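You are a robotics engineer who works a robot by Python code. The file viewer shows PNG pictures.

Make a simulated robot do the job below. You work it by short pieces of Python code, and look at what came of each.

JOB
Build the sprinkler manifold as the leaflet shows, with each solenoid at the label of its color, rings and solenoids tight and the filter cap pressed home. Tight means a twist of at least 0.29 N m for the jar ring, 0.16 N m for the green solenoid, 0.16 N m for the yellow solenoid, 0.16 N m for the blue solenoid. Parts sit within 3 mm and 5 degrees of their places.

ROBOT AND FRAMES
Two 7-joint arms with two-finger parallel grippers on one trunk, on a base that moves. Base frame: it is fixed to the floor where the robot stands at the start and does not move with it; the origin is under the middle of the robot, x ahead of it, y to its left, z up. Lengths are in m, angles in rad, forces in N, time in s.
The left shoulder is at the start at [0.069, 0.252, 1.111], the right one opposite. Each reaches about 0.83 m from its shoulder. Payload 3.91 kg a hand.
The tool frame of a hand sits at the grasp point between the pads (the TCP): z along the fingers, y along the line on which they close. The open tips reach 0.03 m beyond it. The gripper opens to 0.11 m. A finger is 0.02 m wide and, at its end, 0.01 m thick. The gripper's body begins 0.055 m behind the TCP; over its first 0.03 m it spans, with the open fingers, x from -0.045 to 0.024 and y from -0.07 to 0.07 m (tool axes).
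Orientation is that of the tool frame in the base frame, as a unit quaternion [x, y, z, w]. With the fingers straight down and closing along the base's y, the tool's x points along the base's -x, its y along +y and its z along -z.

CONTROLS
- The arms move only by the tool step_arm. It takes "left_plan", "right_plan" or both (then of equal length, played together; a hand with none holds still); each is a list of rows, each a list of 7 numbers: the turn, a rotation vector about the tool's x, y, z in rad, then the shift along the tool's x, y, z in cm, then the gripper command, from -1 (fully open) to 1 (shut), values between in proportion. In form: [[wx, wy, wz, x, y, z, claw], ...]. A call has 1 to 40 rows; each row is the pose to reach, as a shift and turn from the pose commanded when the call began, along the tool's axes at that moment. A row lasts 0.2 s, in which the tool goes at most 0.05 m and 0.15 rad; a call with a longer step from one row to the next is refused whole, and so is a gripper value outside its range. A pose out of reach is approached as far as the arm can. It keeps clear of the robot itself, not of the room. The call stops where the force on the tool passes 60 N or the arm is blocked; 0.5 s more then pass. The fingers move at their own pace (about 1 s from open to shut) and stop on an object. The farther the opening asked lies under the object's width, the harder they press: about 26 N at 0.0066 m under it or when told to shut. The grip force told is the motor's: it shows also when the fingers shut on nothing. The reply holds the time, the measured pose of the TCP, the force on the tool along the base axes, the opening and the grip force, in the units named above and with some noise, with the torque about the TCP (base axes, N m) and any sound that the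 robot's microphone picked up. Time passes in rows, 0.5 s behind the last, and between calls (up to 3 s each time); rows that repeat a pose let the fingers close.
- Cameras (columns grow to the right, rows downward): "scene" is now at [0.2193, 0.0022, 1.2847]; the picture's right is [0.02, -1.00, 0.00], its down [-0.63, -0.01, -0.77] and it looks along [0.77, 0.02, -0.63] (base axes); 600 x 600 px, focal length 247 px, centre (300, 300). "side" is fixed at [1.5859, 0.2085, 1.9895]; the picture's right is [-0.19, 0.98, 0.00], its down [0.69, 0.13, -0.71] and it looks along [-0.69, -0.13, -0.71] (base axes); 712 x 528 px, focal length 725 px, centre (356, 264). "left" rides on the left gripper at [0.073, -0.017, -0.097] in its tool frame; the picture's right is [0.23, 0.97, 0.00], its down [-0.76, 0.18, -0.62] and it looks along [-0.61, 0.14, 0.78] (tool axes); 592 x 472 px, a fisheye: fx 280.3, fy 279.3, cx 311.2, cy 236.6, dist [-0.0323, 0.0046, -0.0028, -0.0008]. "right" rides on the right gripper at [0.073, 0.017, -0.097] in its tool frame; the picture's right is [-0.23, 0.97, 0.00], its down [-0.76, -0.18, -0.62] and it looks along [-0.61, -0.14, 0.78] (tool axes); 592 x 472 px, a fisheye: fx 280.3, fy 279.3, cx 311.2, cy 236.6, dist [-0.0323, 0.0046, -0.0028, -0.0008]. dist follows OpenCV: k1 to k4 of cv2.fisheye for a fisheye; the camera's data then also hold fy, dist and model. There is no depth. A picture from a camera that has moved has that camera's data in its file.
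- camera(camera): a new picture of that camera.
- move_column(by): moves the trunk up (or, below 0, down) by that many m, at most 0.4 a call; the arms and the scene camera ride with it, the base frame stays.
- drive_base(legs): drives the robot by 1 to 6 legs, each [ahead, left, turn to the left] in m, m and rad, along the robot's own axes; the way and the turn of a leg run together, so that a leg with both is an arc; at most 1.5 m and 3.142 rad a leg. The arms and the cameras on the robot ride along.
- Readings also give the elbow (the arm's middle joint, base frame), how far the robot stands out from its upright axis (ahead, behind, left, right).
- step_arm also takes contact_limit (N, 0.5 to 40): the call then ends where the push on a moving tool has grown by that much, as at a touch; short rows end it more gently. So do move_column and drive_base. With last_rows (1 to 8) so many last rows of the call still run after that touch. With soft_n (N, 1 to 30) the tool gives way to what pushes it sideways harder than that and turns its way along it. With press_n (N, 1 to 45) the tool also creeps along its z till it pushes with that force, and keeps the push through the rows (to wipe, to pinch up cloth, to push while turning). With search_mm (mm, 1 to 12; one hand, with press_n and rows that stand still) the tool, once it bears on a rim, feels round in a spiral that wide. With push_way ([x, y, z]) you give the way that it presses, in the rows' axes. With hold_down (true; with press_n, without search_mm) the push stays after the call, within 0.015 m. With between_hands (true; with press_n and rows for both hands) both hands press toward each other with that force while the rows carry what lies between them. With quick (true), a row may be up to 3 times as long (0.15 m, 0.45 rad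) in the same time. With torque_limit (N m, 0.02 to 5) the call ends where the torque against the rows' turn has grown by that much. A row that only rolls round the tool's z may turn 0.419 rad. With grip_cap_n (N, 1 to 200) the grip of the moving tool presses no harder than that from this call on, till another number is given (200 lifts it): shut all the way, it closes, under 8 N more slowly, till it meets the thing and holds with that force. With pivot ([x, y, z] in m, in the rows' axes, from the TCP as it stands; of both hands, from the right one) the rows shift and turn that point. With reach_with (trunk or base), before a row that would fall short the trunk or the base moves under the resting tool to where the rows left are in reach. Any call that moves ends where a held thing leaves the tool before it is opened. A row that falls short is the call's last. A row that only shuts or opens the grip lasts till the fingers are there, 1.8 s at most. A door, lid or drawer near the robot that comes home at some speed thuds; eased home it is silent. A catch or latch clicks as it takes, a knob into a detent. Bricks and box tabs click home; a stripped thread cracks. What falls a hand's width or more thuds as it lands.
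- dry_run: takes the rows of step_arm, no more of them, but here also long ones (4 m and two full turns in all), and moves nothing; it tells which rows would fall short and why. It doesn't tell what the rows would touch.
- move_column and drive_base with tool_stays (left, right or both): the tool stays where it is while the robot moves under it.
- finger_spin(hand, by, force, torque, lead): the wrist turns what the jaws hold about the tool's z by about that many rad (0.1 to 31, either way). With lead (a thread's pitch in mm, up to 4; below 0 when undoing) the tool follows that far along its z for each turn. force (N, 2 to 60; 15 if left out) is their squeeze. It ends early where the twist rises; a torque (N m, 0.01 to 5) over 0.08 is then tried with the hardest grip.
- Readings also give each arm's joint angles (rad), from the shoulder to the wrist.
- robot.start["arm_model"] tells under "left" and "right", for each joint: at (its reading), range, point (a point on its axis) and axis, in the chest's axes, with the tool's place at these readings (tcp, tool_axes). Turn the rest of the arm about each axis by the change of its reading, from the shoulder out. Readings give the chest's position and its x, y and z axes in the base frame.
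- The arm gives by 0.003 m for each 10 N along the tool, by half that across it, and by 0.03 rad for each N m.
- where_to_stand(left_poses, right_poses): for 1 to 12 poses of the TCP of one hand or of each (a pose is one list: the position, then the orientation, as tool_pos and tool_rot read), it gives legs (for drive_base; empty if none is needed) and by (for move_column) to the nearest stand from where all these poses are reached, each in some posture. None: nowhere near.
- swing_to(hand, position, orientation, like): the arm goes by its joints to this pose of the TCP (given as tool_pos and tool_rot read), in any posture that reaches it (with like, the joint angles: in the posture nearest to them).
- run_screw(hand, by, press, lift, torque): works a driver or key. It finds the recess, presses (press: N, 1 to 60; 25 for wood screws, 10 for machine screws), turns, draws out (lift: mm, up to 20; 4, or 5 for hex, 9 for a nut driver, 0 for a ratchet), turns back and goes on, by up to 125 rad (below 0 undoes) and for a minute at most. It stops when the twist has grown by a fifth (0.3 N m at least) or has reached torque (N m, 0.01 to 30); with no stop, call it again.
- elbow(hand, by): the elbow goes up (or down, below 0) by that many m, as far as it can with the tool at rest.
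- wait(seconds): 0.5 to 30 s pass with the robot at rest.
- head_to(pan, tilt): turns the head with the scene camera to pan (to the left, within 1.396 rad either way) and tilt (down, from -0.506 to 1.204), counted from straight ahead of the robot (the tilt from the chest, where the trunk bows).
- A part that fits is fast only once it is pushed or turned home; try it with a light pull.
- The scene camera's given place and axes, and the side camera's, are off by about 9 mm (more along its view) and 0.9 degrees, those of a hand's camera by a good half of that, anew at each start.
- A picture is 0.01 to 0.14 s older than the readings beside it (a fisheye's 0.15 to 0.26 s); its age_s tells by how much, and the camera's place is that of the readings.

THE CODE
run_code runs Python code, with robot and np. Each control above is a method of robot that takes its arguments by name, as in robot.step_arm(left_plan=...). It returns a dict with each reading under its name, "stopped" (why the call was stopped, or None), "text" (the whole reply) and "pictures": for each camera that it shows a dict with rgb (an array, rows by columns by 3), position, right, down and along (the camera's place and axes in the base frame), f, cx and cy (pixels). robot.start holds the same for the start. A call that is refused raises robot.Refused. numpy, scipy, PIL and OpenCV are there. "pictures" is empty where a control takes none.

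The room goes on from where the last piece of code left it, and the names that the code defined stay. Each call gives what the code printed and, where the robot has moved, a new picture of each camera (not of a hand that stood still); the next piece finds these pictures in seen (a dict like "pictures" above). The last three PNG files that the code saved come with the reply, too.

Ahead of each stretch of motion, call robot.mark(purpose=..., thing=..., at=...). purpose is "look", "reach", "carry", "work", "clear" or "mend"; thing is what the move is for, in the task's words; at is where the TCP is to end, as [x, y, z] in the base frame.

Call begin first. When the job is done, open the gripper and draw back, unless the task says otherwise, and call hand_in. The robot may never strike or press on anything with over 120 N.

Request:
begin()

```text
The code runs in /workdir/runs/start0.
t: 0.0
left_tool_pos: [0.2732, 0.1226, 1.1327]
left_tool_rot: [0.0, 1.0, -0.001, 0.001]
left_ft_force: [-0.2, -0.3, 0.0]
left_torque: [0.0, 0.02, 0.0]
left_grip_width: 0.1099
left_gripper_force: 0.0
left_joint angles: [2.375, 0.538, -1.038, 2.281, -0.901, 1.876, -1.218]
left_elbow: [0.3504, 0.4012, 1.2146]
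right_tool_pos: [0.4085, -0.14, 1.0971]
right_tool_rot: [0.002, 1.0, 0.002, -0.001]
right_ft_force: [0.2, 1.0, -0.4]
right_torque: [0.01, 0.0, 0.02]
right_grip_width: 0.11
right_gripper_force: 0.1
right_joint angles: [2.176, 0.586, -1.119, 1.991, -1.264, 1.99, -1.648]
right_elbow: [0.3576, -0.4155, 1.1529]
trunk travel left (down, up): [-0.375, 0.139]
robot x, y, heading: [0.0003, 0.0001, -0.001]
stands out: [0.459, 0.3, 0.474, 0.487]
chest position: [0.0516, -0.0005, 1.1207]
chest axes: [[0.8749, 0.0, -0.4843], [0.0, 1.0, 0.0], [0.4843, 0.0, 0.8749]]
head pan, tilt: [0.023, 0.688]
at 0 s; pictures: scene, right, left, side
```

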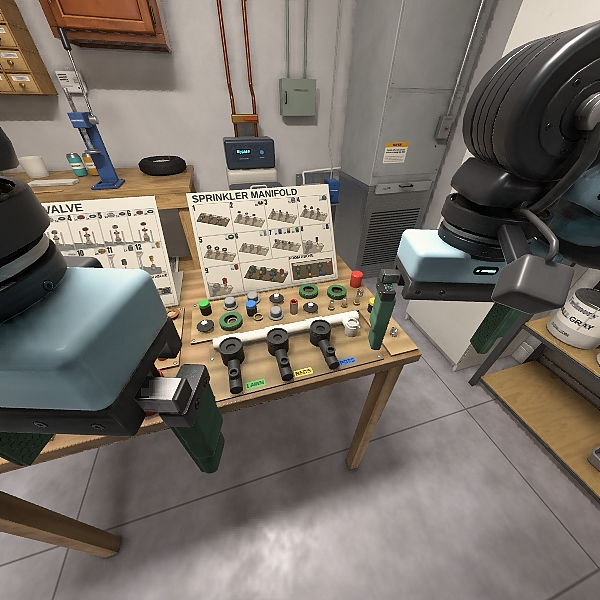

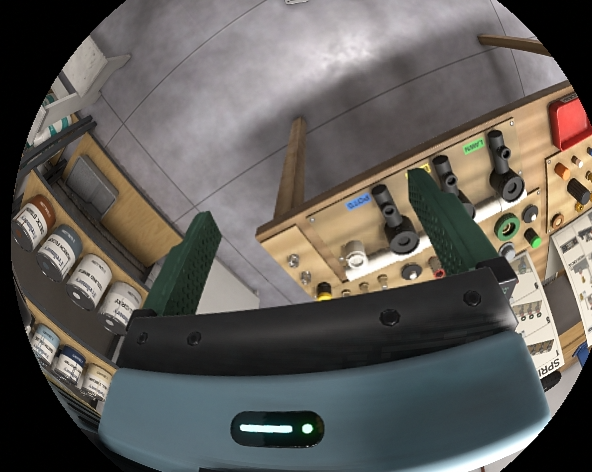

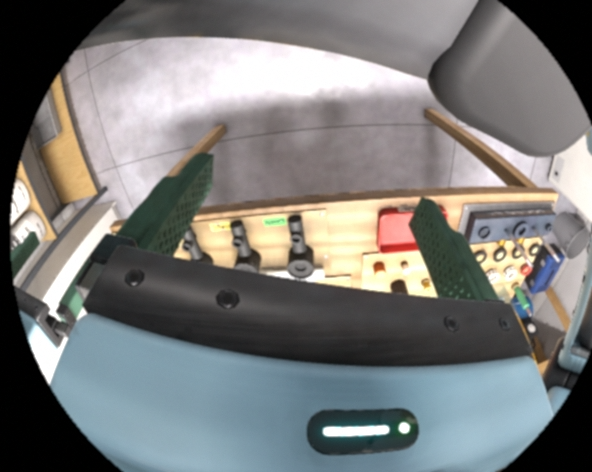

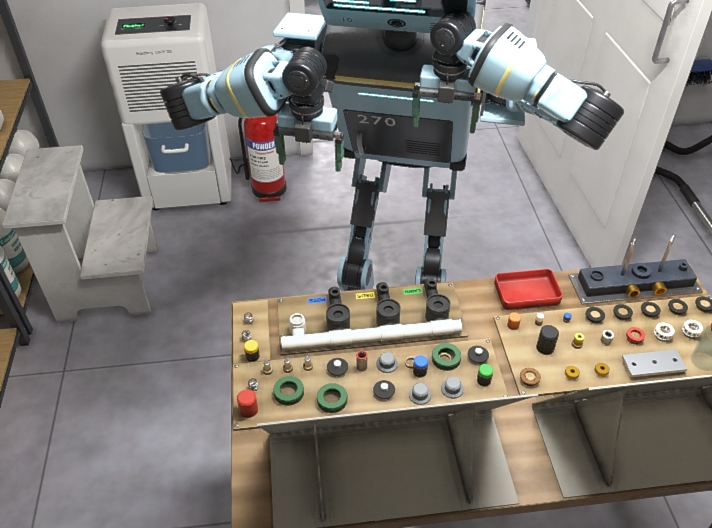

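```python
from PIL import Image
import cv2, os
print(robot.start.keys())
P=robot.start['pictures']
for k,v in P.items():
    print(k,{a:(b if a!='rgb' else b.shape) for a,b in v.items()})
def crop(pic,x0,y0,x1,y1,s,name):
    im=Image.fromarray(pic['rgb']).crop((x0,y0,x1,y1)).resize((int((x1-x0)*s),int((y1-y0)*s)),Image.LANCZOS); im.save(name)
crop(P['scene'],180,175,350,305,6,'a.png')
crop(P['scene'],180,260,430,410,5,'b.png')
crop(P['side'],220,270,520,440,4,'c.png')
print(robot.start['arm_model'])
print(os.listdir('.'))
```

```text
dict_keys(['stopped', 'text', 't', 'left_tool_pos', 'left_tool_rot', 'left_ft_force', 'left_torque', 'left_grip_width', 'left_gripper_force', 'left_joint angles', 'left_elbow', 'right_tool_pos', 'right_tool_rot', 'right_ft_force', 'right_torque', 'right_grip_width', 'right_gripper_force', 'right_joint angles', 'right_elbow', 'trunk travel left (down, up)', 'robot x, y, heading', 'stands out', 'chest position', 'chest axes', 'head pan, tilt', 'pictures', 'arm_model'])
scene {'position': array([0.2193, 0.0022, 1.2847]), 'right': array([ 0.0235, -0.9997,  0.    ]), 'down': array([-0.6344, -0.0149, -0.7729]), 'along': array([ 0.7727,  0.0182, -0.6346]), 'f': 246.6, 'cx': 300.0, 'cy': 300.0, 'age_s': 0.092, 'rgb': (600, 600, 3)}
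right {'position': array([ 0.3358, -0.1222,  1.194 ]), 'right': array([2.287e-01, 9.735e-01, 1.000e-04]), 'down': array([ 0.7615, -0.179 ,  0.623 ]), 'along': array([ 0.6065, -0.1423, -0.7823]), 'f': 280.3, 'cx': 311.2, 'cy': 236.6, 'fy': 279.3, 'dist': array([-0.0323,  0.0046, -0.0028, -0.0008]), 'model': 'fisheye', 'age_s': 0.224, 'rgb': (472, 592, 3)}
left {'position': array([0.1995, 0.1056, 1.2312]), 'right': array([-0.2284,  0.9735, -0.0019]), 'down': array([0.7609, 0.1798, 0.6235]), 'along': array([ 0.6073,  0.141 , -0.7819]), 'f': 280.3, 'cx': 311.2, 'cy': 236.6, 'fy': 279.3, 'dist': array([-0.0323,  0.0046, -0.0028, -0.0008]), 'model': 'fisheye', 'age_s': 0.184, 'rgb': (472, 592, 3)}
side {'position': array([1.5859, 0.2085, 1.9895]), 'right': array([-0.1905,  0.9817,  0.    ]), 'down': array([ 0.6939,  0.1346, -0.7074]), 'along': array([-0.6945, -0.1347, -0.7068]), 'f': 725.3, 'cx': 356.0, 'cy': 264.0, 'age_s': 0.122, 'rgb': (528, 712, 3)}
{'left': {'at': [2.37469, 0.53686, -1.03882, 2.2808, -0.90146, 1.87553, -1.21789], 'range': [[-1.15192, 2.96706], [-0.40143, 2.56563], [-2.56563, 2.56563], [0.03491, 2.51327], [-2.86234, 2.86234], [-2.00713, 2.00713], [-3.00197, 3.00197]], 'point': [[0.02, 0.182, 0.0], [0.02, 0.252, 0.0], [0.0795, 0.3031, 0.0618], [0.2167, 0.4, 0.226], [0.1864, 0.3092, 0.2634], [0.0958, 0.1222, 0.2852], [0.1224, 0.1221, 0.2371]], 'axis': [[0.0, -1.0, 0.0], [-0.7201, 0.0, 0.6939], [-0.5963, -0.5114, -0.6188], [0.8006, -0.4359, -0.4112], [0.4338, 0.895, -0.1042], [0.821, -0.3449, 0.455], [-0.4843, 0.0014, 0.8749]], 'slides': [False, False, False, False, False, False, False], 'tcp': [0.1878, 0.1219, 0.119], 'tool_axes': [[-0.8749, -0.0009, -0.4843], [0.0, 1.0, -0.0017], [0.4843, -0.0014, -0.8749]]}, 'right': {'at': [2.17677, 0.58661, -1.11893, 1.99177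, -1.26397, 1.98985, -1.64794], 'range': [[-1.15192, 2.96706], [-0.40143, 2.56563], [-2.56563, 2.56563], [0.03491, 2.51327], [-2.86234, 2.86234], [-2.00713, 2.00713], [-3.00197, 3.00197]], 'point': [[0.02, -0.182, 0.0], [0.02, -0.252, 0.0], [0.0883, -0.3073, 0.0474], [0.2526, -0.4137, 0.1772], [0.2602, -0.3302, 0.2366], [0.2324, -0.1401, 0.3186], [0.259, -0.1401, 0.2705]], 'axis': [[0.0, -1.0, 0.0], [0.5696, 0.0, -0.8219], [0.6845, -0.5535, 0.4744], [-0.7111, -0.3636, 0.6018], [-0.1332, 0.91, 0.3925], [-0.8729, 0.0799, -0.4813], [0.483, 0.0012, -0.8756]], 'slides': [False, False, False, False, False, False, False], 'tcp': [0.3242, -0.1399, 0.1522], 'tool_axes': [[-0.8756, 0.0028, -0.4829], [0.0018, 1.0, 0.0024], [0.483, 0.0012, -0.8756]]}}
['now.json', '.link', '.new', 'a.png', '.mark', 'c.png', '.shown', 'printed.txt', 'pics', 'b.png']
at 0 s; pictures: a.png, b.png, c.png
```

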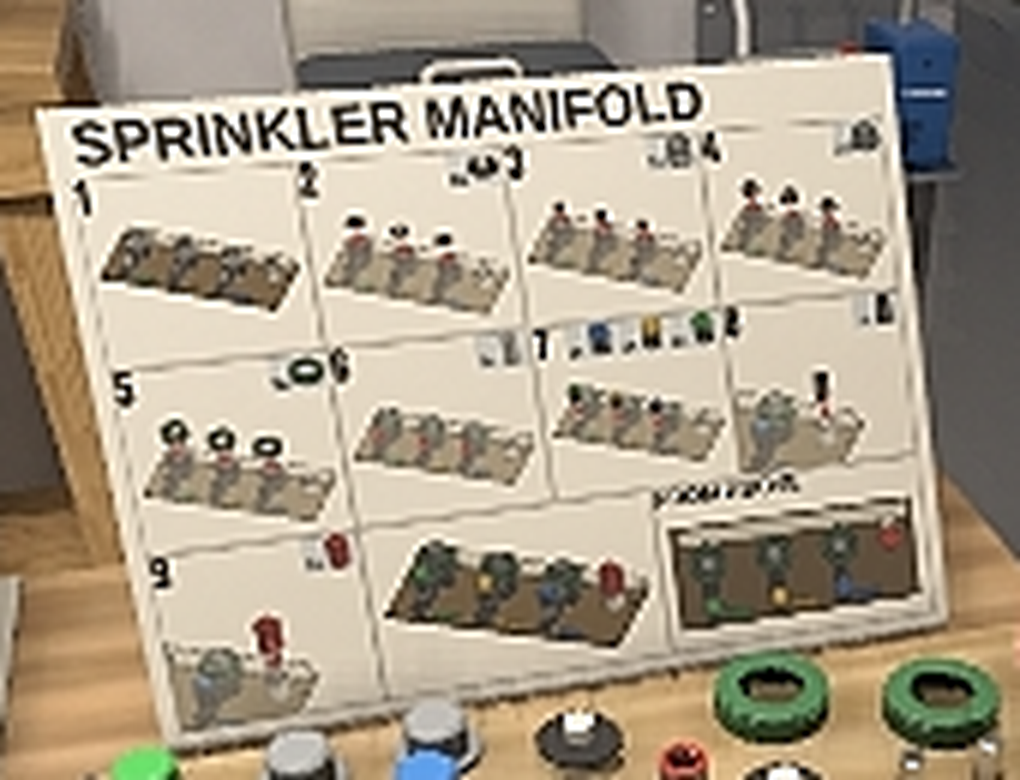

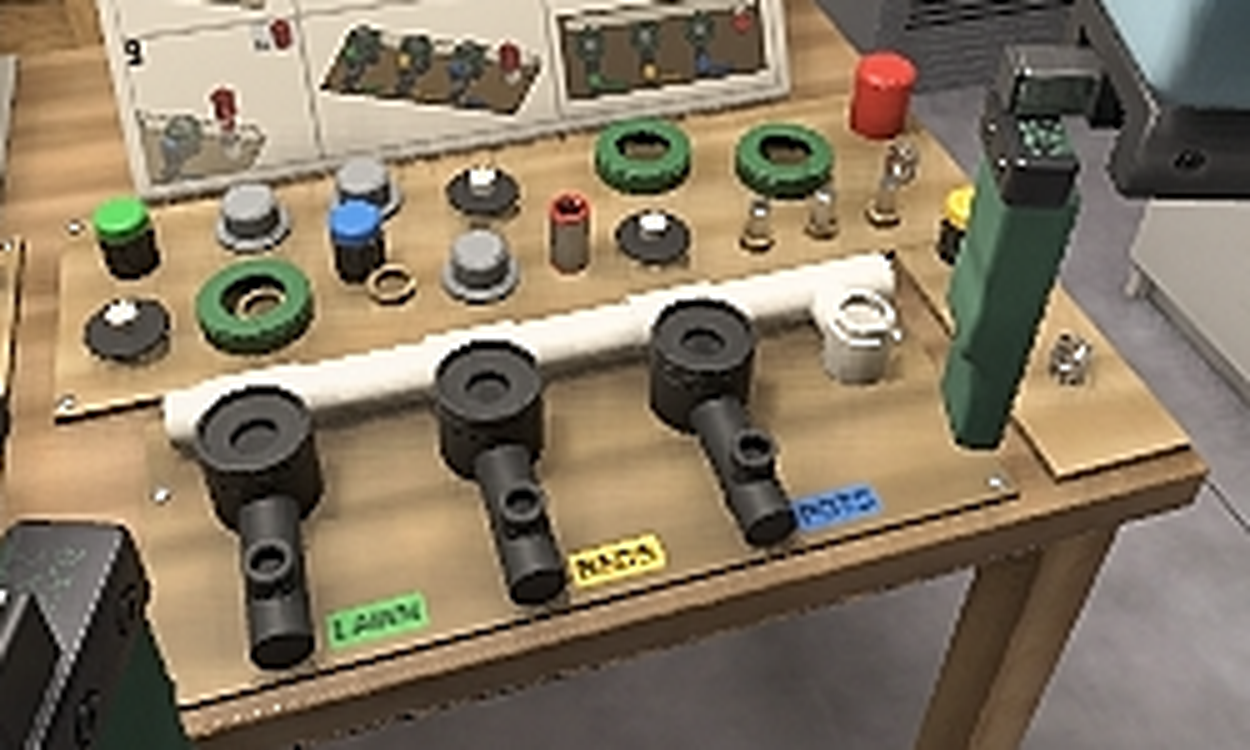

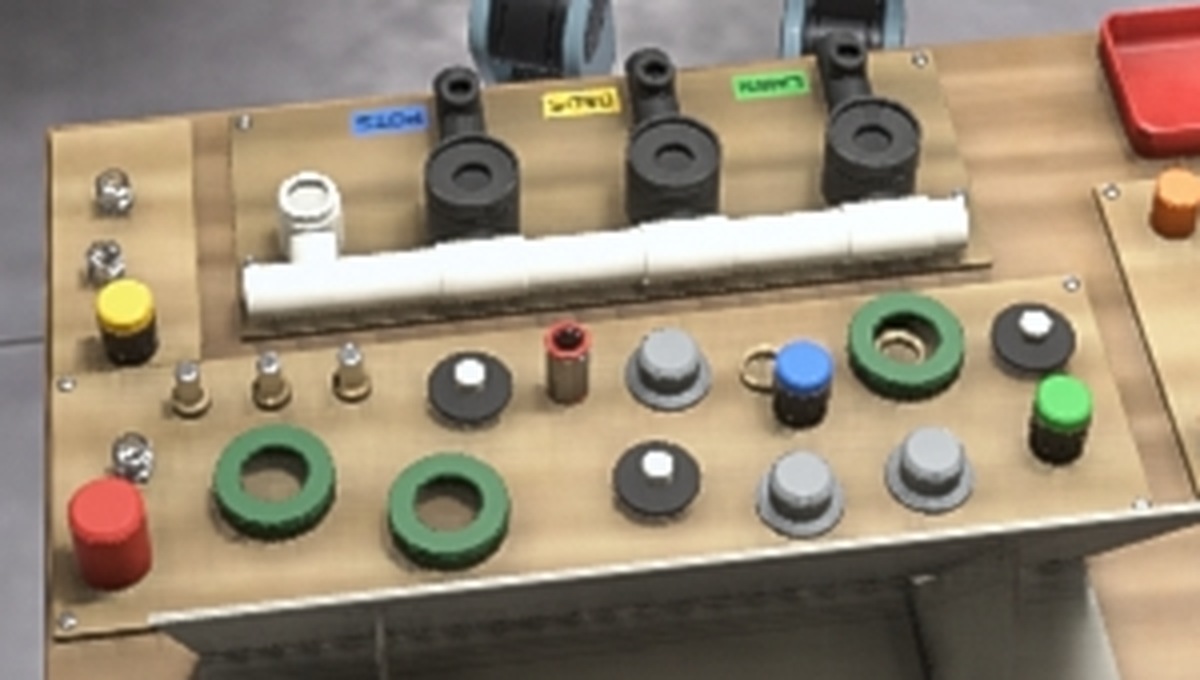

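```python
from scipy.spatial.transform import Rotation as Rot
def ray(pic,u,v):
    if pic.get('model')=='fisheye':
        K=np.array([[pic['f'],0,pic['cx']],[0,pic['fy'],pic['cy']],[0,0,1.]])
        xd=(u-pic['cx'])/pic['f']; yd=(v-pic['cy'])/pic['fy']
        td=np.hypot(xd,yd); k=pic['dist']; t=td
        for _ in range(20):
            g=t*(1+k[0]*t**2+k[1]*t**4+k[2]*t**6+k[3]*t**8)-td
            dg=1+3*k[0]*t**2+5*k[1]*t**4+7*k[2]*t**6+9*k[3]*t**8
            t-=g/dg
        s=np.sin(t)/max(td,1e-9)
        c=np.array([xd*s,yd*s,np.cos(t)])
    else:
        c=np.array([(u-pic['cx'])/pic['f'],(v-pic['cy'])/pic['f'],1.])
    d=c[0]*np.array(pic['right'])+c[1]*np.array(pic['down'])+c[2]*np.array(pic['along'])
    return np.array(pic['position'],float),d/np.linalg.norm(d)
def proj(pic,X):
    X=np.atleast_2d(np.array(X,float))-np.array(pic['position'])
    x=X@np.array(pic['right']);y=X@np.array(pic['down']);z=X@np.array(pic['along'])
    if pic.get('model')=='fisheye':
        r=np.hypot(x,y); t=np.arctan2(r,z);k=pic['dist']
        td=t*(1+k[0]*t**2+k[1]*t**4+k[2]*t**6+k[3]*t**8)
        s=td/np.maximum(r,1e-12)
        o=np.stack([pic['cx']+pic['f']*x*s,pic['cy']+pic['fy']*y*s],1)
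    else:
        o=np.stack([pic['cx']+pic['f']*x/z,pic['cy']+pic['f']*y/z],1)
    return o
def onz(pic,u,v,z):
    o,d=ray(pic,u,v); return o+d*(z-o[2])/d[2]
def tri(*obs):
    A=np.zeros((3,3));b=np.zeros(3);rs=[]
    for pic,u,v in obs:
        o,d=ray(pic,u,v);M=np.eye(3)-np.outer(d,d);A+=M;b+=M@o;rs.append((o,M))
    X=np.linalg.solve(A,b)
    return X,[float(np.linalg.norm(M@(X-o))) for o,M in rs]
np.set_printoptions(precision=4,suppress=True,linewidth=150)
sb=lambda x,y:(180+x/5-.5,260+y/5-.5)
sc=lambda x,y:(220+x/4-.5,270+y/4-.5)
pts={'v_green':((254,428),(872,134)),'v_yel':((489,378),(673,150)),'v_blue':((702,335),(472,170)),
'p_green':((267,557),(845,50)),'p_yel':((519,500),(652,67)),'p_blue':((754,447),(457,86)),
'filt':((862,309),(309,191)),'scr1':((161,494),(921,60)),'scr2':((995,483),(243,122)),'scr3':((66,403),(1071,285)),'scr4':((74,227),(1141,504)),
'cap':((884,70),(107,505)),'solg':((121,214),(1062,398)),'solb':((355,217),(803,364)),'screen':((569,205),(568,338)),
'ring1':((254,295),(905,334)),'ring2':((643,148),(448,499)),'ring3':((784,152),(274,471)),
'dia1':((120,308),(1035,319)),'dia2':((481,176),(658,461)),'dia3':((654,220),(468,371)),
'bon1':((249,200),(931,450)),'bon2':((362,172),(801,474)),'bon3':((479,248),(668,352)),
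'pl1':((761,205),(349,352)),'pl2':((825,196),(268,361)),'spr1':((1071,355),(114,190)),'spr3':((902,158),(132,455)),'corner':((1189,443),(52,130))}
T0={}
for k,(a,b) in pts.items():
    X,e=tri((P['scene'],*sb(*a)),(P['side'],*sc(*b)));T0[k]=X;print(k,X,np.round(e,4))
```

```text
v_green [0.5679 0.1729 0.8677] [0.0103 0.0103]
v_yel [0.5975 0.0729 0.8693] [0.0104 0.0104]
v_blue [ 0.6274 -0.0255  0.8681] [0.0094 0.0094]
p_green [0.5057 0.1525 0.863 ] [0.0095 0.0095]
p_yel [0.5354 0.0533 0.8631] [0.0089 0.0089]
p_blue [ 0.5659 -0.0464  0.8624] [0.009 0.009]
filt [ 0.6516 -0.105   0.863 ] [0.0088 0.0088]
scr1 [0.5225 0.1949 0.8806] [0.008 0.008]
scr2 [ 0.5784 -0.1616  0.8248] [0.0078 0.0078]
scr3 [0.6161 0.2844 0.8269] [0.0099 0.0099]
scr4 [0.746  0.326  0.8289] [0.0096 0.0096]
cap [ 0.8583 -0.1477  0.866 ] [0.0078 0.0078]
solg [0.7171 0.2815 0.8635] [0.0102 0.0102]
solb [0.7176 0.1563 0.8624] [0.0105 0.0105]
screen [0.7245 0.0421 0.8663] [0.0102 0.0102]
ring1 [0.6761 0.2035 0.844 ] [0.0102 0.0102]
ring2 [0.8096 0.0011 0.8408] [0.0093 0.0093]
ring3 [ 0.8081 -0.0837  0.84  ] [0.0086 0.0086]
dia1 [0.6598 0.2664 0.8495] [0.0099 0.0099]
dia2 [0.7744 0.0953 0.8462] [0.0101 0.0101]
dia3 [ 0.7373 -0.0046  0.8457] [0.0094 0.0094]
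bon1 [0.7475 0.2228 0.8489] [0.0103 0.0103]
bon2 [0.7726 0.1635 0.8498] [0.0103 0.0103]
bon3 [0.7103 0.0898 0.8477] [0.01 0.01]
pl1 [ 0.7417 -0.0631  0.8534] [0.0094 0.0094]
pl2 [ 0.7528 -0.1004  0.8514] [0.0085 0.0085]
spr1 [ 0.6478 -0.2117  0.8372] [0.008 0.008]
spr3 [ 0.8086 -0.1545  0.836 ] [0.0085 0.0085]
corner [ 0.6037 -0.2597  0.8254] [0.0064 0.0064]
at 0 s; pictures: none, as the robot has not moved
```

```python
from scipy.optimize import least_squares
AM=robot.start['arm_model']
def fk(side,q):
    m=AM[side];R=np.eye(3);t=np.zeros(3);pts=[]
    for i in range(7):
        a=np.array(m['axis'][i]);a=a/np.linalg.norm(a);p=np.array(m['point'][i])
        pts.append(R@p+t)
        Ri=Rot.from_rotvec(a*(q[i]-m['at'][i])).as_matrix()
        t=t+R@(p-Ri@p);R=R@Ri
    return R@np.array(m['tcp'])+t,R@np.array(m['tool_axes']).T,pts
S=robot.start
Cp=np.array(S['chest position']);CA=np.array(S['chest axes']).T
for s in('left','right'):
    p,R,pts_=fk(s,S[s+'_joint angles']);print(s,Cp+CA@p,S[s+'_tool_pos'],'\n',CA@R,[np.round(Cp+CA@x,3) for x in pts_])
th=np.arctan2(0.0595,0.1984);U=np.array([np.cos(th),np.sin(th),0]);V=np.array([-np.sin(th),np.cos(th),0]);print(np.degrees(th))
for k,X in T0.items(): print(k,round(X@U,3),round(X@V,3),round(X[2],3))
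def Rdown(yaw): return Rot.from_euler('z',yaw).as_matrix()@np.diag([-1.,1,-1])
q=Rot.from_matrix(Rdown(th)).as_quat()
poses=[list(T0[k]+[0,0,0.02])+list(q) for k in('solg','dia1','cap','spr1','p_green','p_blue','ring2','bon1')]
print(robot.where_to_stand(right_poses=poses)['text'])
crop(P['side'],250,0,560,310,3,'a.png')
```

```text
left [0.2736 0.1217 1.1341] [0.2732, 0.1226, 1.1327] 
 [[-1.     -0.0013  0.0006]
 [-0.0014  1.     -0.0017]
 [-0.0006 -0.0018 -1.    ]] [array([0.069, 0.182, 1.111]), array([0.069, 0.252, 1.111]), array([0.151, 0.303, 1.136]), array([0.35 , 0.4  , 1.214]), array([0.342, 0.309, 1.261]), array([0.273, 0.122, 1.324]), array([0.273, 0.122, 1.269])]
right [ 0.409  -0.1402  1.0966] [0.4085, -0.14, 1.0971] 
 [[-0.9999  0.0028 -0.0025]
 [ 0.0028  1.      0.0012]
 [ 0.0026  0.0012 -1.    ]] [array([ 0.069, -0.182,  1.111]), array([ 0.069, -0.252,  1.111]), array([ 0.152, -0.308,  1.119]), array([ 0.359, -0.414,  1.153]), array([ 0.394, -0.331,  1.201]), array([ 0.41 , -0.14 ,  1.287]), array([ 0.409, -0.14 ,  1.232])]
16.693945202377463
v_green 0.594 0.002 0.868
v_yel 0.593 -0.102 0.869
v_blue 0.594 -0.205 0.868
p_green 0.528 0.001 0.863
p_yel 0.528 -0.103 0.863
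p_blue 0.529 -0.207 0.862
filt 0.594 -0.288 0.863
scr1 0.556 0.037 0.881
scr2 0.508 -0.321 0.825
scr3 0.672 0.095 0.827
scr4 0.808 0.098 0.829
cap 0.78 -0.388 0.866
solg 0.768 0.064 0.864
solb 0.732 -0.056 0.862
screen 0.706 -0.168 0.866
ring1 0.706 0.001 0.844
ring2 0.776 -0.231 0.841
ring3 0.75 -0.312 0.84
dia1 0.709 0.066 0.85
dia2 0.769 -0.131 0.846
dia3 0.705 -0.216 0.846
bon1 0.78 -0.001 0.849
bon2 0.787 -0.065 0.85
bon3 0.706 -0.118 0.848
pl1 0.692 -0.274 0.853
pl2 0.692 -0.312 0.851
spr1 0.56 -0.389 0.837
spr3 0.73 -0.38 0.836
corner 0.504 -0.422 0.825
legs: [[0.15, 0.075, 0.0], [0.0, 0.0, 0.524]]
by: -0.2
at 0 s; pictures: scene, side, a.png
```

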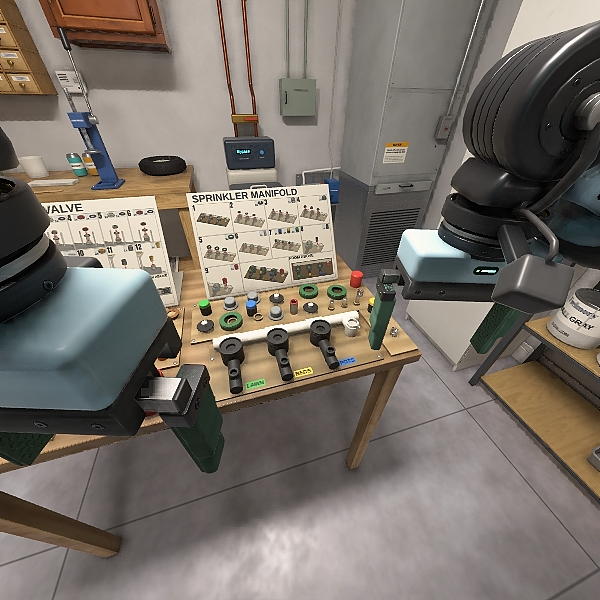

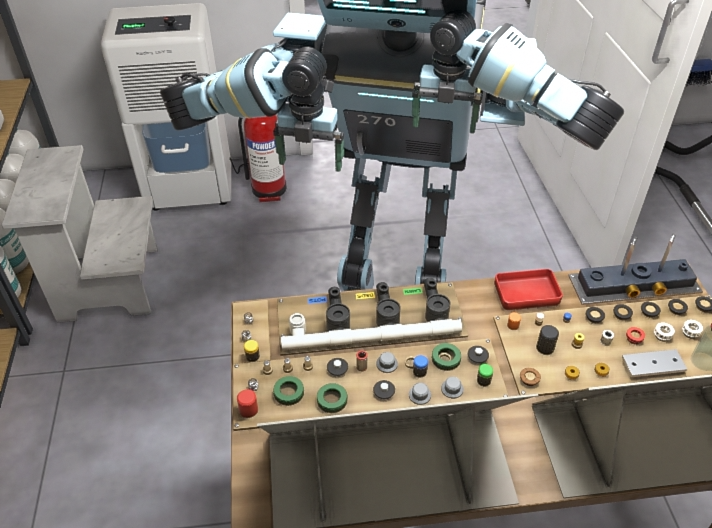

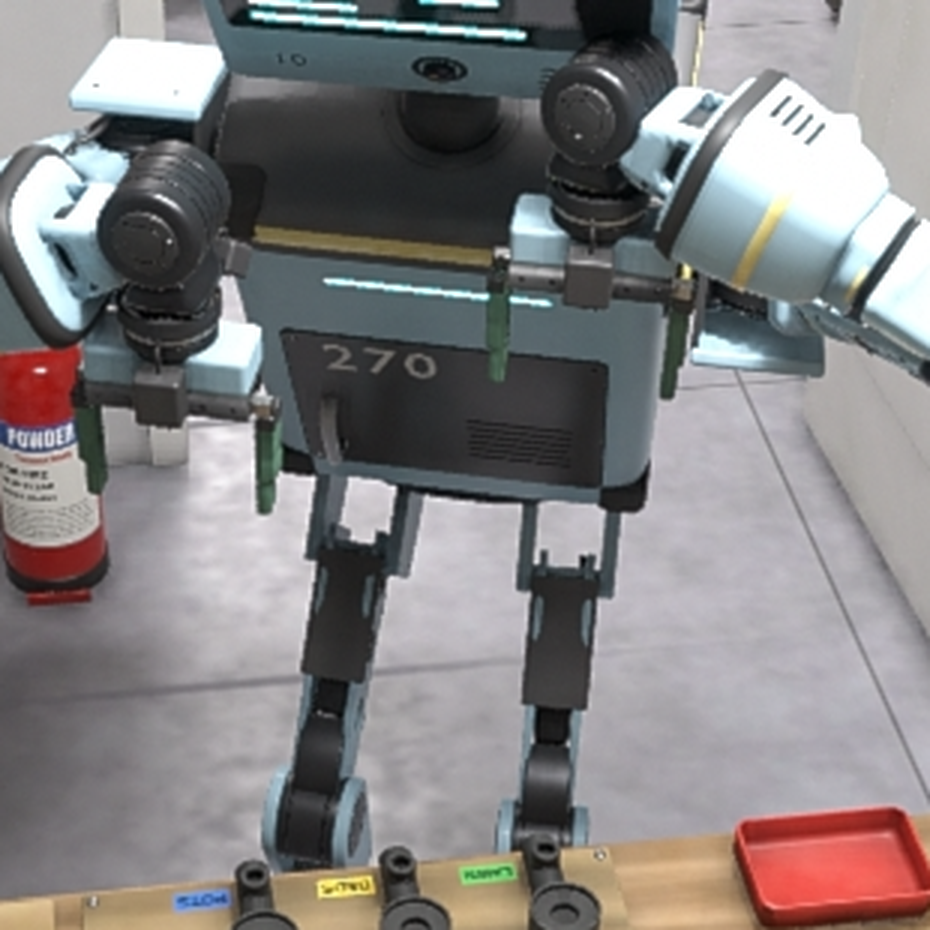

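```python
def ik(side,p,R,q0,Cp_,CA_,w=0.02):
    rg=np.array(AM[side]['range']);pc=CA_.T@(np.array(p)-Cp_);Rc=CA_.T@R;mid=rg.mean(1);hw=(rg[:,1]-rg[:,0])/2
    def f(q):
        a,B,_=fk(side,q)
        return np.r_[(a-pc)*100,Rot.from_matrix(B@Rc.T).as_rotvec()*20,w*((q-mid)/hw)**3*5,w*(q-q0)]
    r=least_squares(f,np.clip(q0,rg[:,0]+.03,rg[:,1]-.03),bounds=(rg[:,0]+.02,rg[:,1]-.02))
    return r.x,np.linalg.norm(r.fun[:3])/100,np.linalg.norm(r.fun[3:6])/20
q0=np.array(S['right_joint angles'])
for (u0,v0) in[(0.22,-0.03),(0.25,0.0),(0.25,0.04)]:
    print('stand',u0,v0)
    for k in('solg','dia1','bon1','cap','spr1','p_green','p_blue','v_green','v_yel','filt'):
        X=T0[k];out=[]
        for dz in(0.015,0.11):
            p=np.array([X@U-u0,X@V-v0,X[2]+dz])
            qq,e1,e2=ik('right',p,Rdown(0),q0,Cp,CA);out.append((np.round(qq,2).tolist(),round(e1,3),round(e2,3)))
        print(k,np.round(p,2),*out)
```

```text
stand 0.22 -0.03
solg [0.55 0.09 0.97] ([2.04, -0.15, -1.67, 0.99, -1.55, 1.48, -2.0], np.float64(0.0), np.float64(0.0)) ([2.23, -0.16, -1.64, 0.98, -1.39, 1.57, -2.01], np.float64(0.0), np.float64(0.0))
dia1 [0.49 0.1  0.96] ([2.04, -0.08, -1.7, 1.29, -1.57, 1.44, -1.77], np.float64(0.0), np.float64(0.0)) ([2.23, -0.07, -1.65, 1.3, -1.4, 1.52, -1.78], np.float64(0.0), np.float64(0.0))
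bon1 [0.56 0.03 0.96] ([2.03, 0.03, -1.69, 1.16, -1.56, 1.44, -2.01], np.float64(0.0), np.float64(0.0)) ([2.21, 0.04, -1.66, 1.17, -1.41, 1.54, -2.02], np.float64(0.0), np.float64(0.0))
cap [ 0.56 -0.36  0.98] ([2.02, 0.94, -1.6, 1.53, -1.6, 1.49, -2.55], np.float64(0.0), np.float64(0.0)) ([2.22, 0.94, -1.61, 1.52, -1.49, 1.65, -2.55], np.float64(0.0), np.float64(0.0))
spr1 [ 0.34 -0.36  0.95] ([1.6, 1.46, -1.34, 2.36, -1.77, 1.44, -2.23], np.float64(0.0), np.float64(0.0)) ([1.86, 1.48, -1.24, 2.39, -1.5, 1.66, -2.23], np.float64(0.0), np.float64(0.0))
p_green [0.31 0.03 0.97] ([2.11, 0.11, -1.74, 2.09, -1.62, 1.41, -1.16], np.float64(0.0), np.float64(0.0)) ([2.31, 0.13, -1.59, 2.09, -1.36, 1.47, -1.19], np.float64(0.0), np.float64(0.0))
p_blue [ 0.31 -0.18  0.97] ([2.11, 0.84, -1.8, 2.49, -1.7, 1.44, -1.48], np.float64(0.004), np.float64(0.017)) ([2.36, 0.85, -1.64, 2.49, -1.34, 1.51, -1.52], np.float64(0.003), np.float64(0.013))
v_green [0.37 0.03 0.98] ([2.12, 0.14, -1.72, 1.91, -1.58, 1.42, -1.38], np.float64(0.0), np.float64(0.0)) ([2.31, 0.16, -1.61, 1.9, -1.36, 1.49, -1.41], np.float64(0.0), np.float64(0.0))
v_yel [ 0.37 -0.07  0.98] ([2.11, 0.47, -1.72, 2.16, -1.62, 1.44, -1.45], np.float64(0.0), np.float64(0.0)) ([2.3, 0.48, -1.6, 2.15, -1.37, 1.52, -1.48], np.float64(0.0), np.float64(0.0))
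filt [ 0.37 -0.26  0.97] ([1.96, 1.11, -1.6, 2.33, -1.7, 1.51, -1.91], np.float64(0.0), np.float64(0.0)) ([2.2, 1.1, -1.52, 2.33, -1.42, 1.65, -1.91], np.float64(0.0), np.float64(0.0))
stand 0.25 0.0
solg [0.52 0.06 0.97] ([2.07, -0.01, -1.69, 1.27, -1.54, 1.45, -1.86], np.float64(0.0), np.float64(0.0)) ([2.25, -0.01, -1.65, 1.27, -1.38, 1.54, -1.88], np.float64(0.0), np.float64(0.0))
dia1 [0.46 0.07 0.96] ([2.06, 0.04, -1.72, 1.52, -1.58, 1.42, -1.66], np.float64(0.0), np.float64(0.0)) ([2.25, 0.04, -1.65, 1.53, -1.4, 1.5, -1.67], np.float64(0.0), np.float64(0.0))
bon1 [ 0.53 -0.    0.96] ([2.05, 0.17, -1.71, 1.4, -1.57, 1.43, -1.9], np.float64(0.0), np.float64(0.0)) ([2.23, 0.17, -1.67, 1.41, -1.41, 1.52, -1.91], np.float64(0.0), np.float64(0.0))
cap [ 0.53 -0.39  0.98] ([1.99, 1.06, -1.57, 1.64, -1.62, 1.5, -2.57], np.float64(0.0), np.float64(0.0)) ([2.2, 1.06, -1.58, 1.63, -1.5, 1.67, -2.57], np.float64(0.0), np.float64(0.0))
spr1 [ 0.31 -0.39  0.95] ([1.33, 1.63, -1.12, 2.41, -1.76, 1.35, -2.32], np.float64(0.0), np.float64(0.0)) ([0.9, 1.79, -0.39, 2.44, -1.43, 1.42, -2.37], np.float64(0.0), np.float64(0.0))
p_green [0.28 0.   0.97] ([2.12, 0.16, -1.75, 2.25, -1.65, 1.41, -1.05], np.float64(0.0), np.float64(0.0)) ([2.32, 0.19, -1.57, 2.24, -1.36, 1.46, -1.1], np.float64(0.0), np.float64(0.0))
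p_blue [ 0.28 -0.21  0.97] ([2.35, 0.87, -2.07, 2.49, -1.59, 1.28, -1.57], np.float64(0.023), np.float64(0.108)) ([2.76, 0.87, -2.07, 2.49, -1.17, 1.31, -1.7], np.float64(0.023), np.float64(0.102))
v_green [0.34 0.   0.98] ([2.12, 0.22, -1.73, 2.08, -1.61, 1.42, -1.29], np.float64(0.0), np.float64(0.0)) ([2.31, 0.24, -1.6, 2.07, -1.36, 1.49, -1.32], np.float64(0.0), np.float64(0.0))
v_yel [ 0.34 -0.1   0.98] ([2.1, 0.57, -1.73, 2.31, -1.65, 1.45, -1.4], np.float64(0.0), np.float64(0.0)) ([2.3, 0.58, -1.58, 2.3, -1.36, 1.53, -1.43], np.float64(0.0), np.float64(0.0))
filt [ 0.34 -0.29  0.97] ([1.88, 1.25, -1.52, 2.43, -1.72, 1.53, -1.97], np.float64(0.0), np.float64(0.0)) ([2.14, 1.25, -1.44, 2.42, -1.41, 1.68, -1.96], np.float64(0.0), np.float64(0.0))
stand 0.25 0.04
solg [0.52 0.02 0.97] ([2.08, 0.11, -1.7, 1.4, -1.55, 1.44, -1.86], np.float64(0.0), np.float64(0.0)) ([2.26, 0.11, -1.66, 1.39, -1.38, 1.54, -1.87], np.float64(0.0), np.float64(0.0))
dia1 [0.46 0.03 0.96] ([2.06, 0.15, -1.72, 1.63, -1.59, 1.42, -1.66], np.float64(0.0), np.float64(0.0)) ([2.25, 0.16, -1.66, 1.64, -1.4, 1.5, -1.67], np.float64(0.0), np.float64(0.0))
bon1 [ 0.53 -0.04  0.96] ([2.05, 0.28, -1.71, 1.5, -1.58, 1.43, -1.92], np.float64(0.0), np.float64(0.0)) ([2.23, 0.29, -1.67, 1.51, -1.42, 1.53, -1.93], np.float64(0.0), np.float64(0.0))
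cap [ 0.53 -0.43  0.98] ([1.98, 1.11, -1.55, 1.57, -1.62, 1.5, -2.68], np.float64(0.0), np.float64(0.0)) ([2.19, 1.11, -1.56, 1.57, -1.52, 1.68, -2.68], np.float64(0.0), np.float64(0.0))
spr1 [ 0.31 -0.43  0.95] ([1.2, 1.73, -1.02, 2.34, -1.71, 1.25, -2.47], np.float64(0.0), np.float64(0.0)) ([1.21, 1.83, -0.73, 2.36, -1.43, 1.43, -2.53], np.float64(0.0), np.float64(0.0))
p_green [ 0.28 -0.04  0.97] ([2.11, 0.29, -1.76, 2.35, -1.67, 1.42, -1.07], np.float64(0.0), np.float64(0.0)) ([2.31, 0.32, -1.56, 2.35, -1.36, 1.47, -1.12], np.float64(0.0), np.float64(0.0))
p_blue [ 0.28 -0.25  0.97] ([2.36, 1.07, -2.1, 2.49, -1.59, 1.32, -1.77], np.float64(0.025), np.float64(0.119)) ([2.73, 1.08, -2.06, 2.49, -1.2, 1.43, -1.84], np.float64(0.025), np.float64(0.113))
v_green [ 0.34 -0.04  0.98] ([2.12, 0.35, -1.74, 2.18, -1.63, 1.43, -1.31], np.float64(0.0), np.float64(0.0)) ([2.3, 0.37, -1.59, 2.17, -1.36, 1.5, -1.35], np.float64(0.0), np.float64(0.0))
v_yel [ 0.34 -0.14  0.98] ([2.08, 0.72, -1.71, 2.37, -1.67, 1.47, -1.49], np.float64(0.0), np.float64(0.0)) ([2.28, 0.72, -1.57, 2.36, -1.36, 1.56, -1.51], np.float64(0.0), np.float64(0.0))
filt [ 0.34 -0.33  0.97] ([1.78, 1.38, -1.42, 2.4, -1.71, 1.52, -2.12], np.float64(0.0), np.float64(0.0)) ([2.06, 1.37, -1.35, 2.4, -1.42, 1.71, -2.11], np.float64(0.0), np.float64(0.0))
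at 0 s; pictures: none, as the robot has not moved
```

```python
goal=0.19*U+0.02*V
M=np.array([[np.sin(th),-(1-np.cos(th))],[1-np.cos(th),np.sin(th)]])/th
al=np.linalg.solve(M,goal[:2]);print(al)
robot.mark(purpose="reach",thing="sprinkler manifold",at=list(goal+0.4085*U-0.14*V+[0,0,1.097]))
r=robot.drive_base(legs=[[float(al[0]),float(al[1]),float(th)]]);print(r['text'])
```

```text
[0.1857 0.0475]
t: 1.9
left_tool_pos: [0.404, 0.2688, 1.133]
left_tool_rot: [-0.145, 0.989, -0.001, 0.0]
left_ft_force: [0.3, 0.2, 0.3]
left_torque: [0.01, 0.01, -0.02]
left_grip_width: 0.1099
left_gripper_force: 0.0
left_joint angles: [2.375, 0.538, -1.038, 2.281, -0.902, 1.876, -1.218]
left_elbow: [0.3997, 0.5569, 1.2127]
right_tool_pos: [0.6083, 0.0555, 1.0965]
right_tool_rot: [-0.143, 0.99, 0.001, -0.001]
right_ft_force: [-0.6, -0.3, -0.8]
right_torque: [0.03, 0.0, 0.0]
right_grip_width: 0.11
right_gripper_force: 0.0
right_joint angles: [2.176, 0.586, -1.119, 1.991, -1.264, 1.99, -1.648]
right_elbow: [0.6376, -0.2219, 1.1553]
trunk travel left (down, up): [-0.375, 0.139]
robot x, y, heading: [0.1766, 0.0751, 0.29]
stands out: [0.46, 0.299, 0.474, 0.487]
chest position: [0.227, 0.0884, 1.1211]
chest axes: [[0.838, 0.2503, -0.4849], [-0.2863, 0.9581, -0.0002], [0.4645, 0.139, 0.8746]]
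head pan, tilt: [0.024, 0.688]
at 2 s; pictures: scene, right, left, side
```

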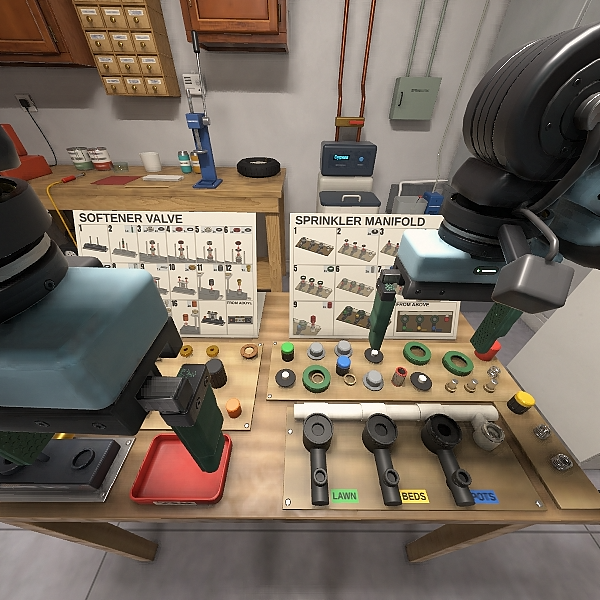

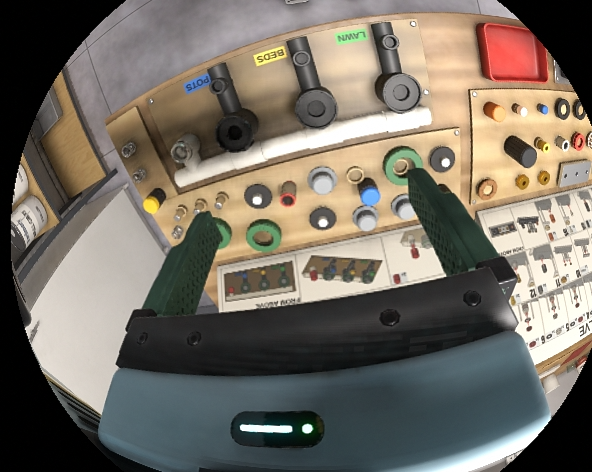

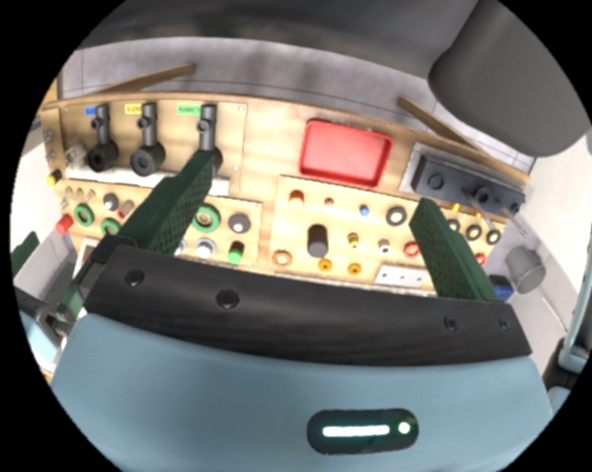

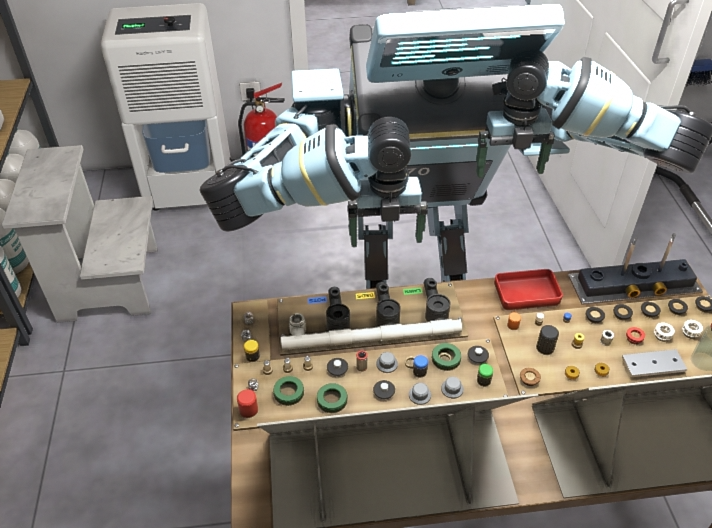

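```python
def snap(cam,n=4):
    ps=[];rs=[]
    for i in range(n):
        rr=robot.camera(camera=cam);ps.append(rr['pictures'][cam]);rs.append(rr)
    o=dict(ps[-1]);o['rgb']=np.mean([p['rgb'].astype(float) for p in ps],0).round().astype(np.uint8)
    for k in('position','right','down','along'): o[k]=np.mean([p[k] for p in ps],0)
    o['all']=[{k:p[k] for k in('position','right','down','along')} for p in ps]
    o['rs']=[{k:v for k,v in x.items() if k!='pictures'} for x in rs]
    return o
R1=snap('right',6);S1=snap('scene',6);D1=snap('side',6)
print(R1['rs'][0]['text']);print(R1['rs'][0].keys())
print([a['position'] for a in R1['all']]);print([a['along'] for a in R1['all']])
crop(S1,280,205,470,350,6,'a.png')
crop(S1,260,330,590,520,4,'b.png')
crop(R1,100,10,480,320,3.5,'c.png')
```

```text
taken
dict_keys(['stopped', 'text', 'taken'])
[array([0.5347, 0.0524, 1.1944]), array([0.5347, 0.0524, 1.1944]), array([0.5347, 0.0524, 1.1944]), array([0.5347, 0.0524, 1.1944]), array([0.5347, 0.0524, 1.1944]), array([0.5347, 0.0524, 1.1944])]
[array([ 0.6199,  0.0364, -0.7838]), array([ 0.6199,  0.0364, -0.7838]), array([ 0.6199,  0.0364, -0.7838]), array([ 0.6199,  0.0364, -0.7838]), array([ 0.6199,  0.0364, -0.7838]), array([ 0.6199,  0.0364, -0.7838])]
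at 2 s; pictures: a.png, b.png, c.png
```

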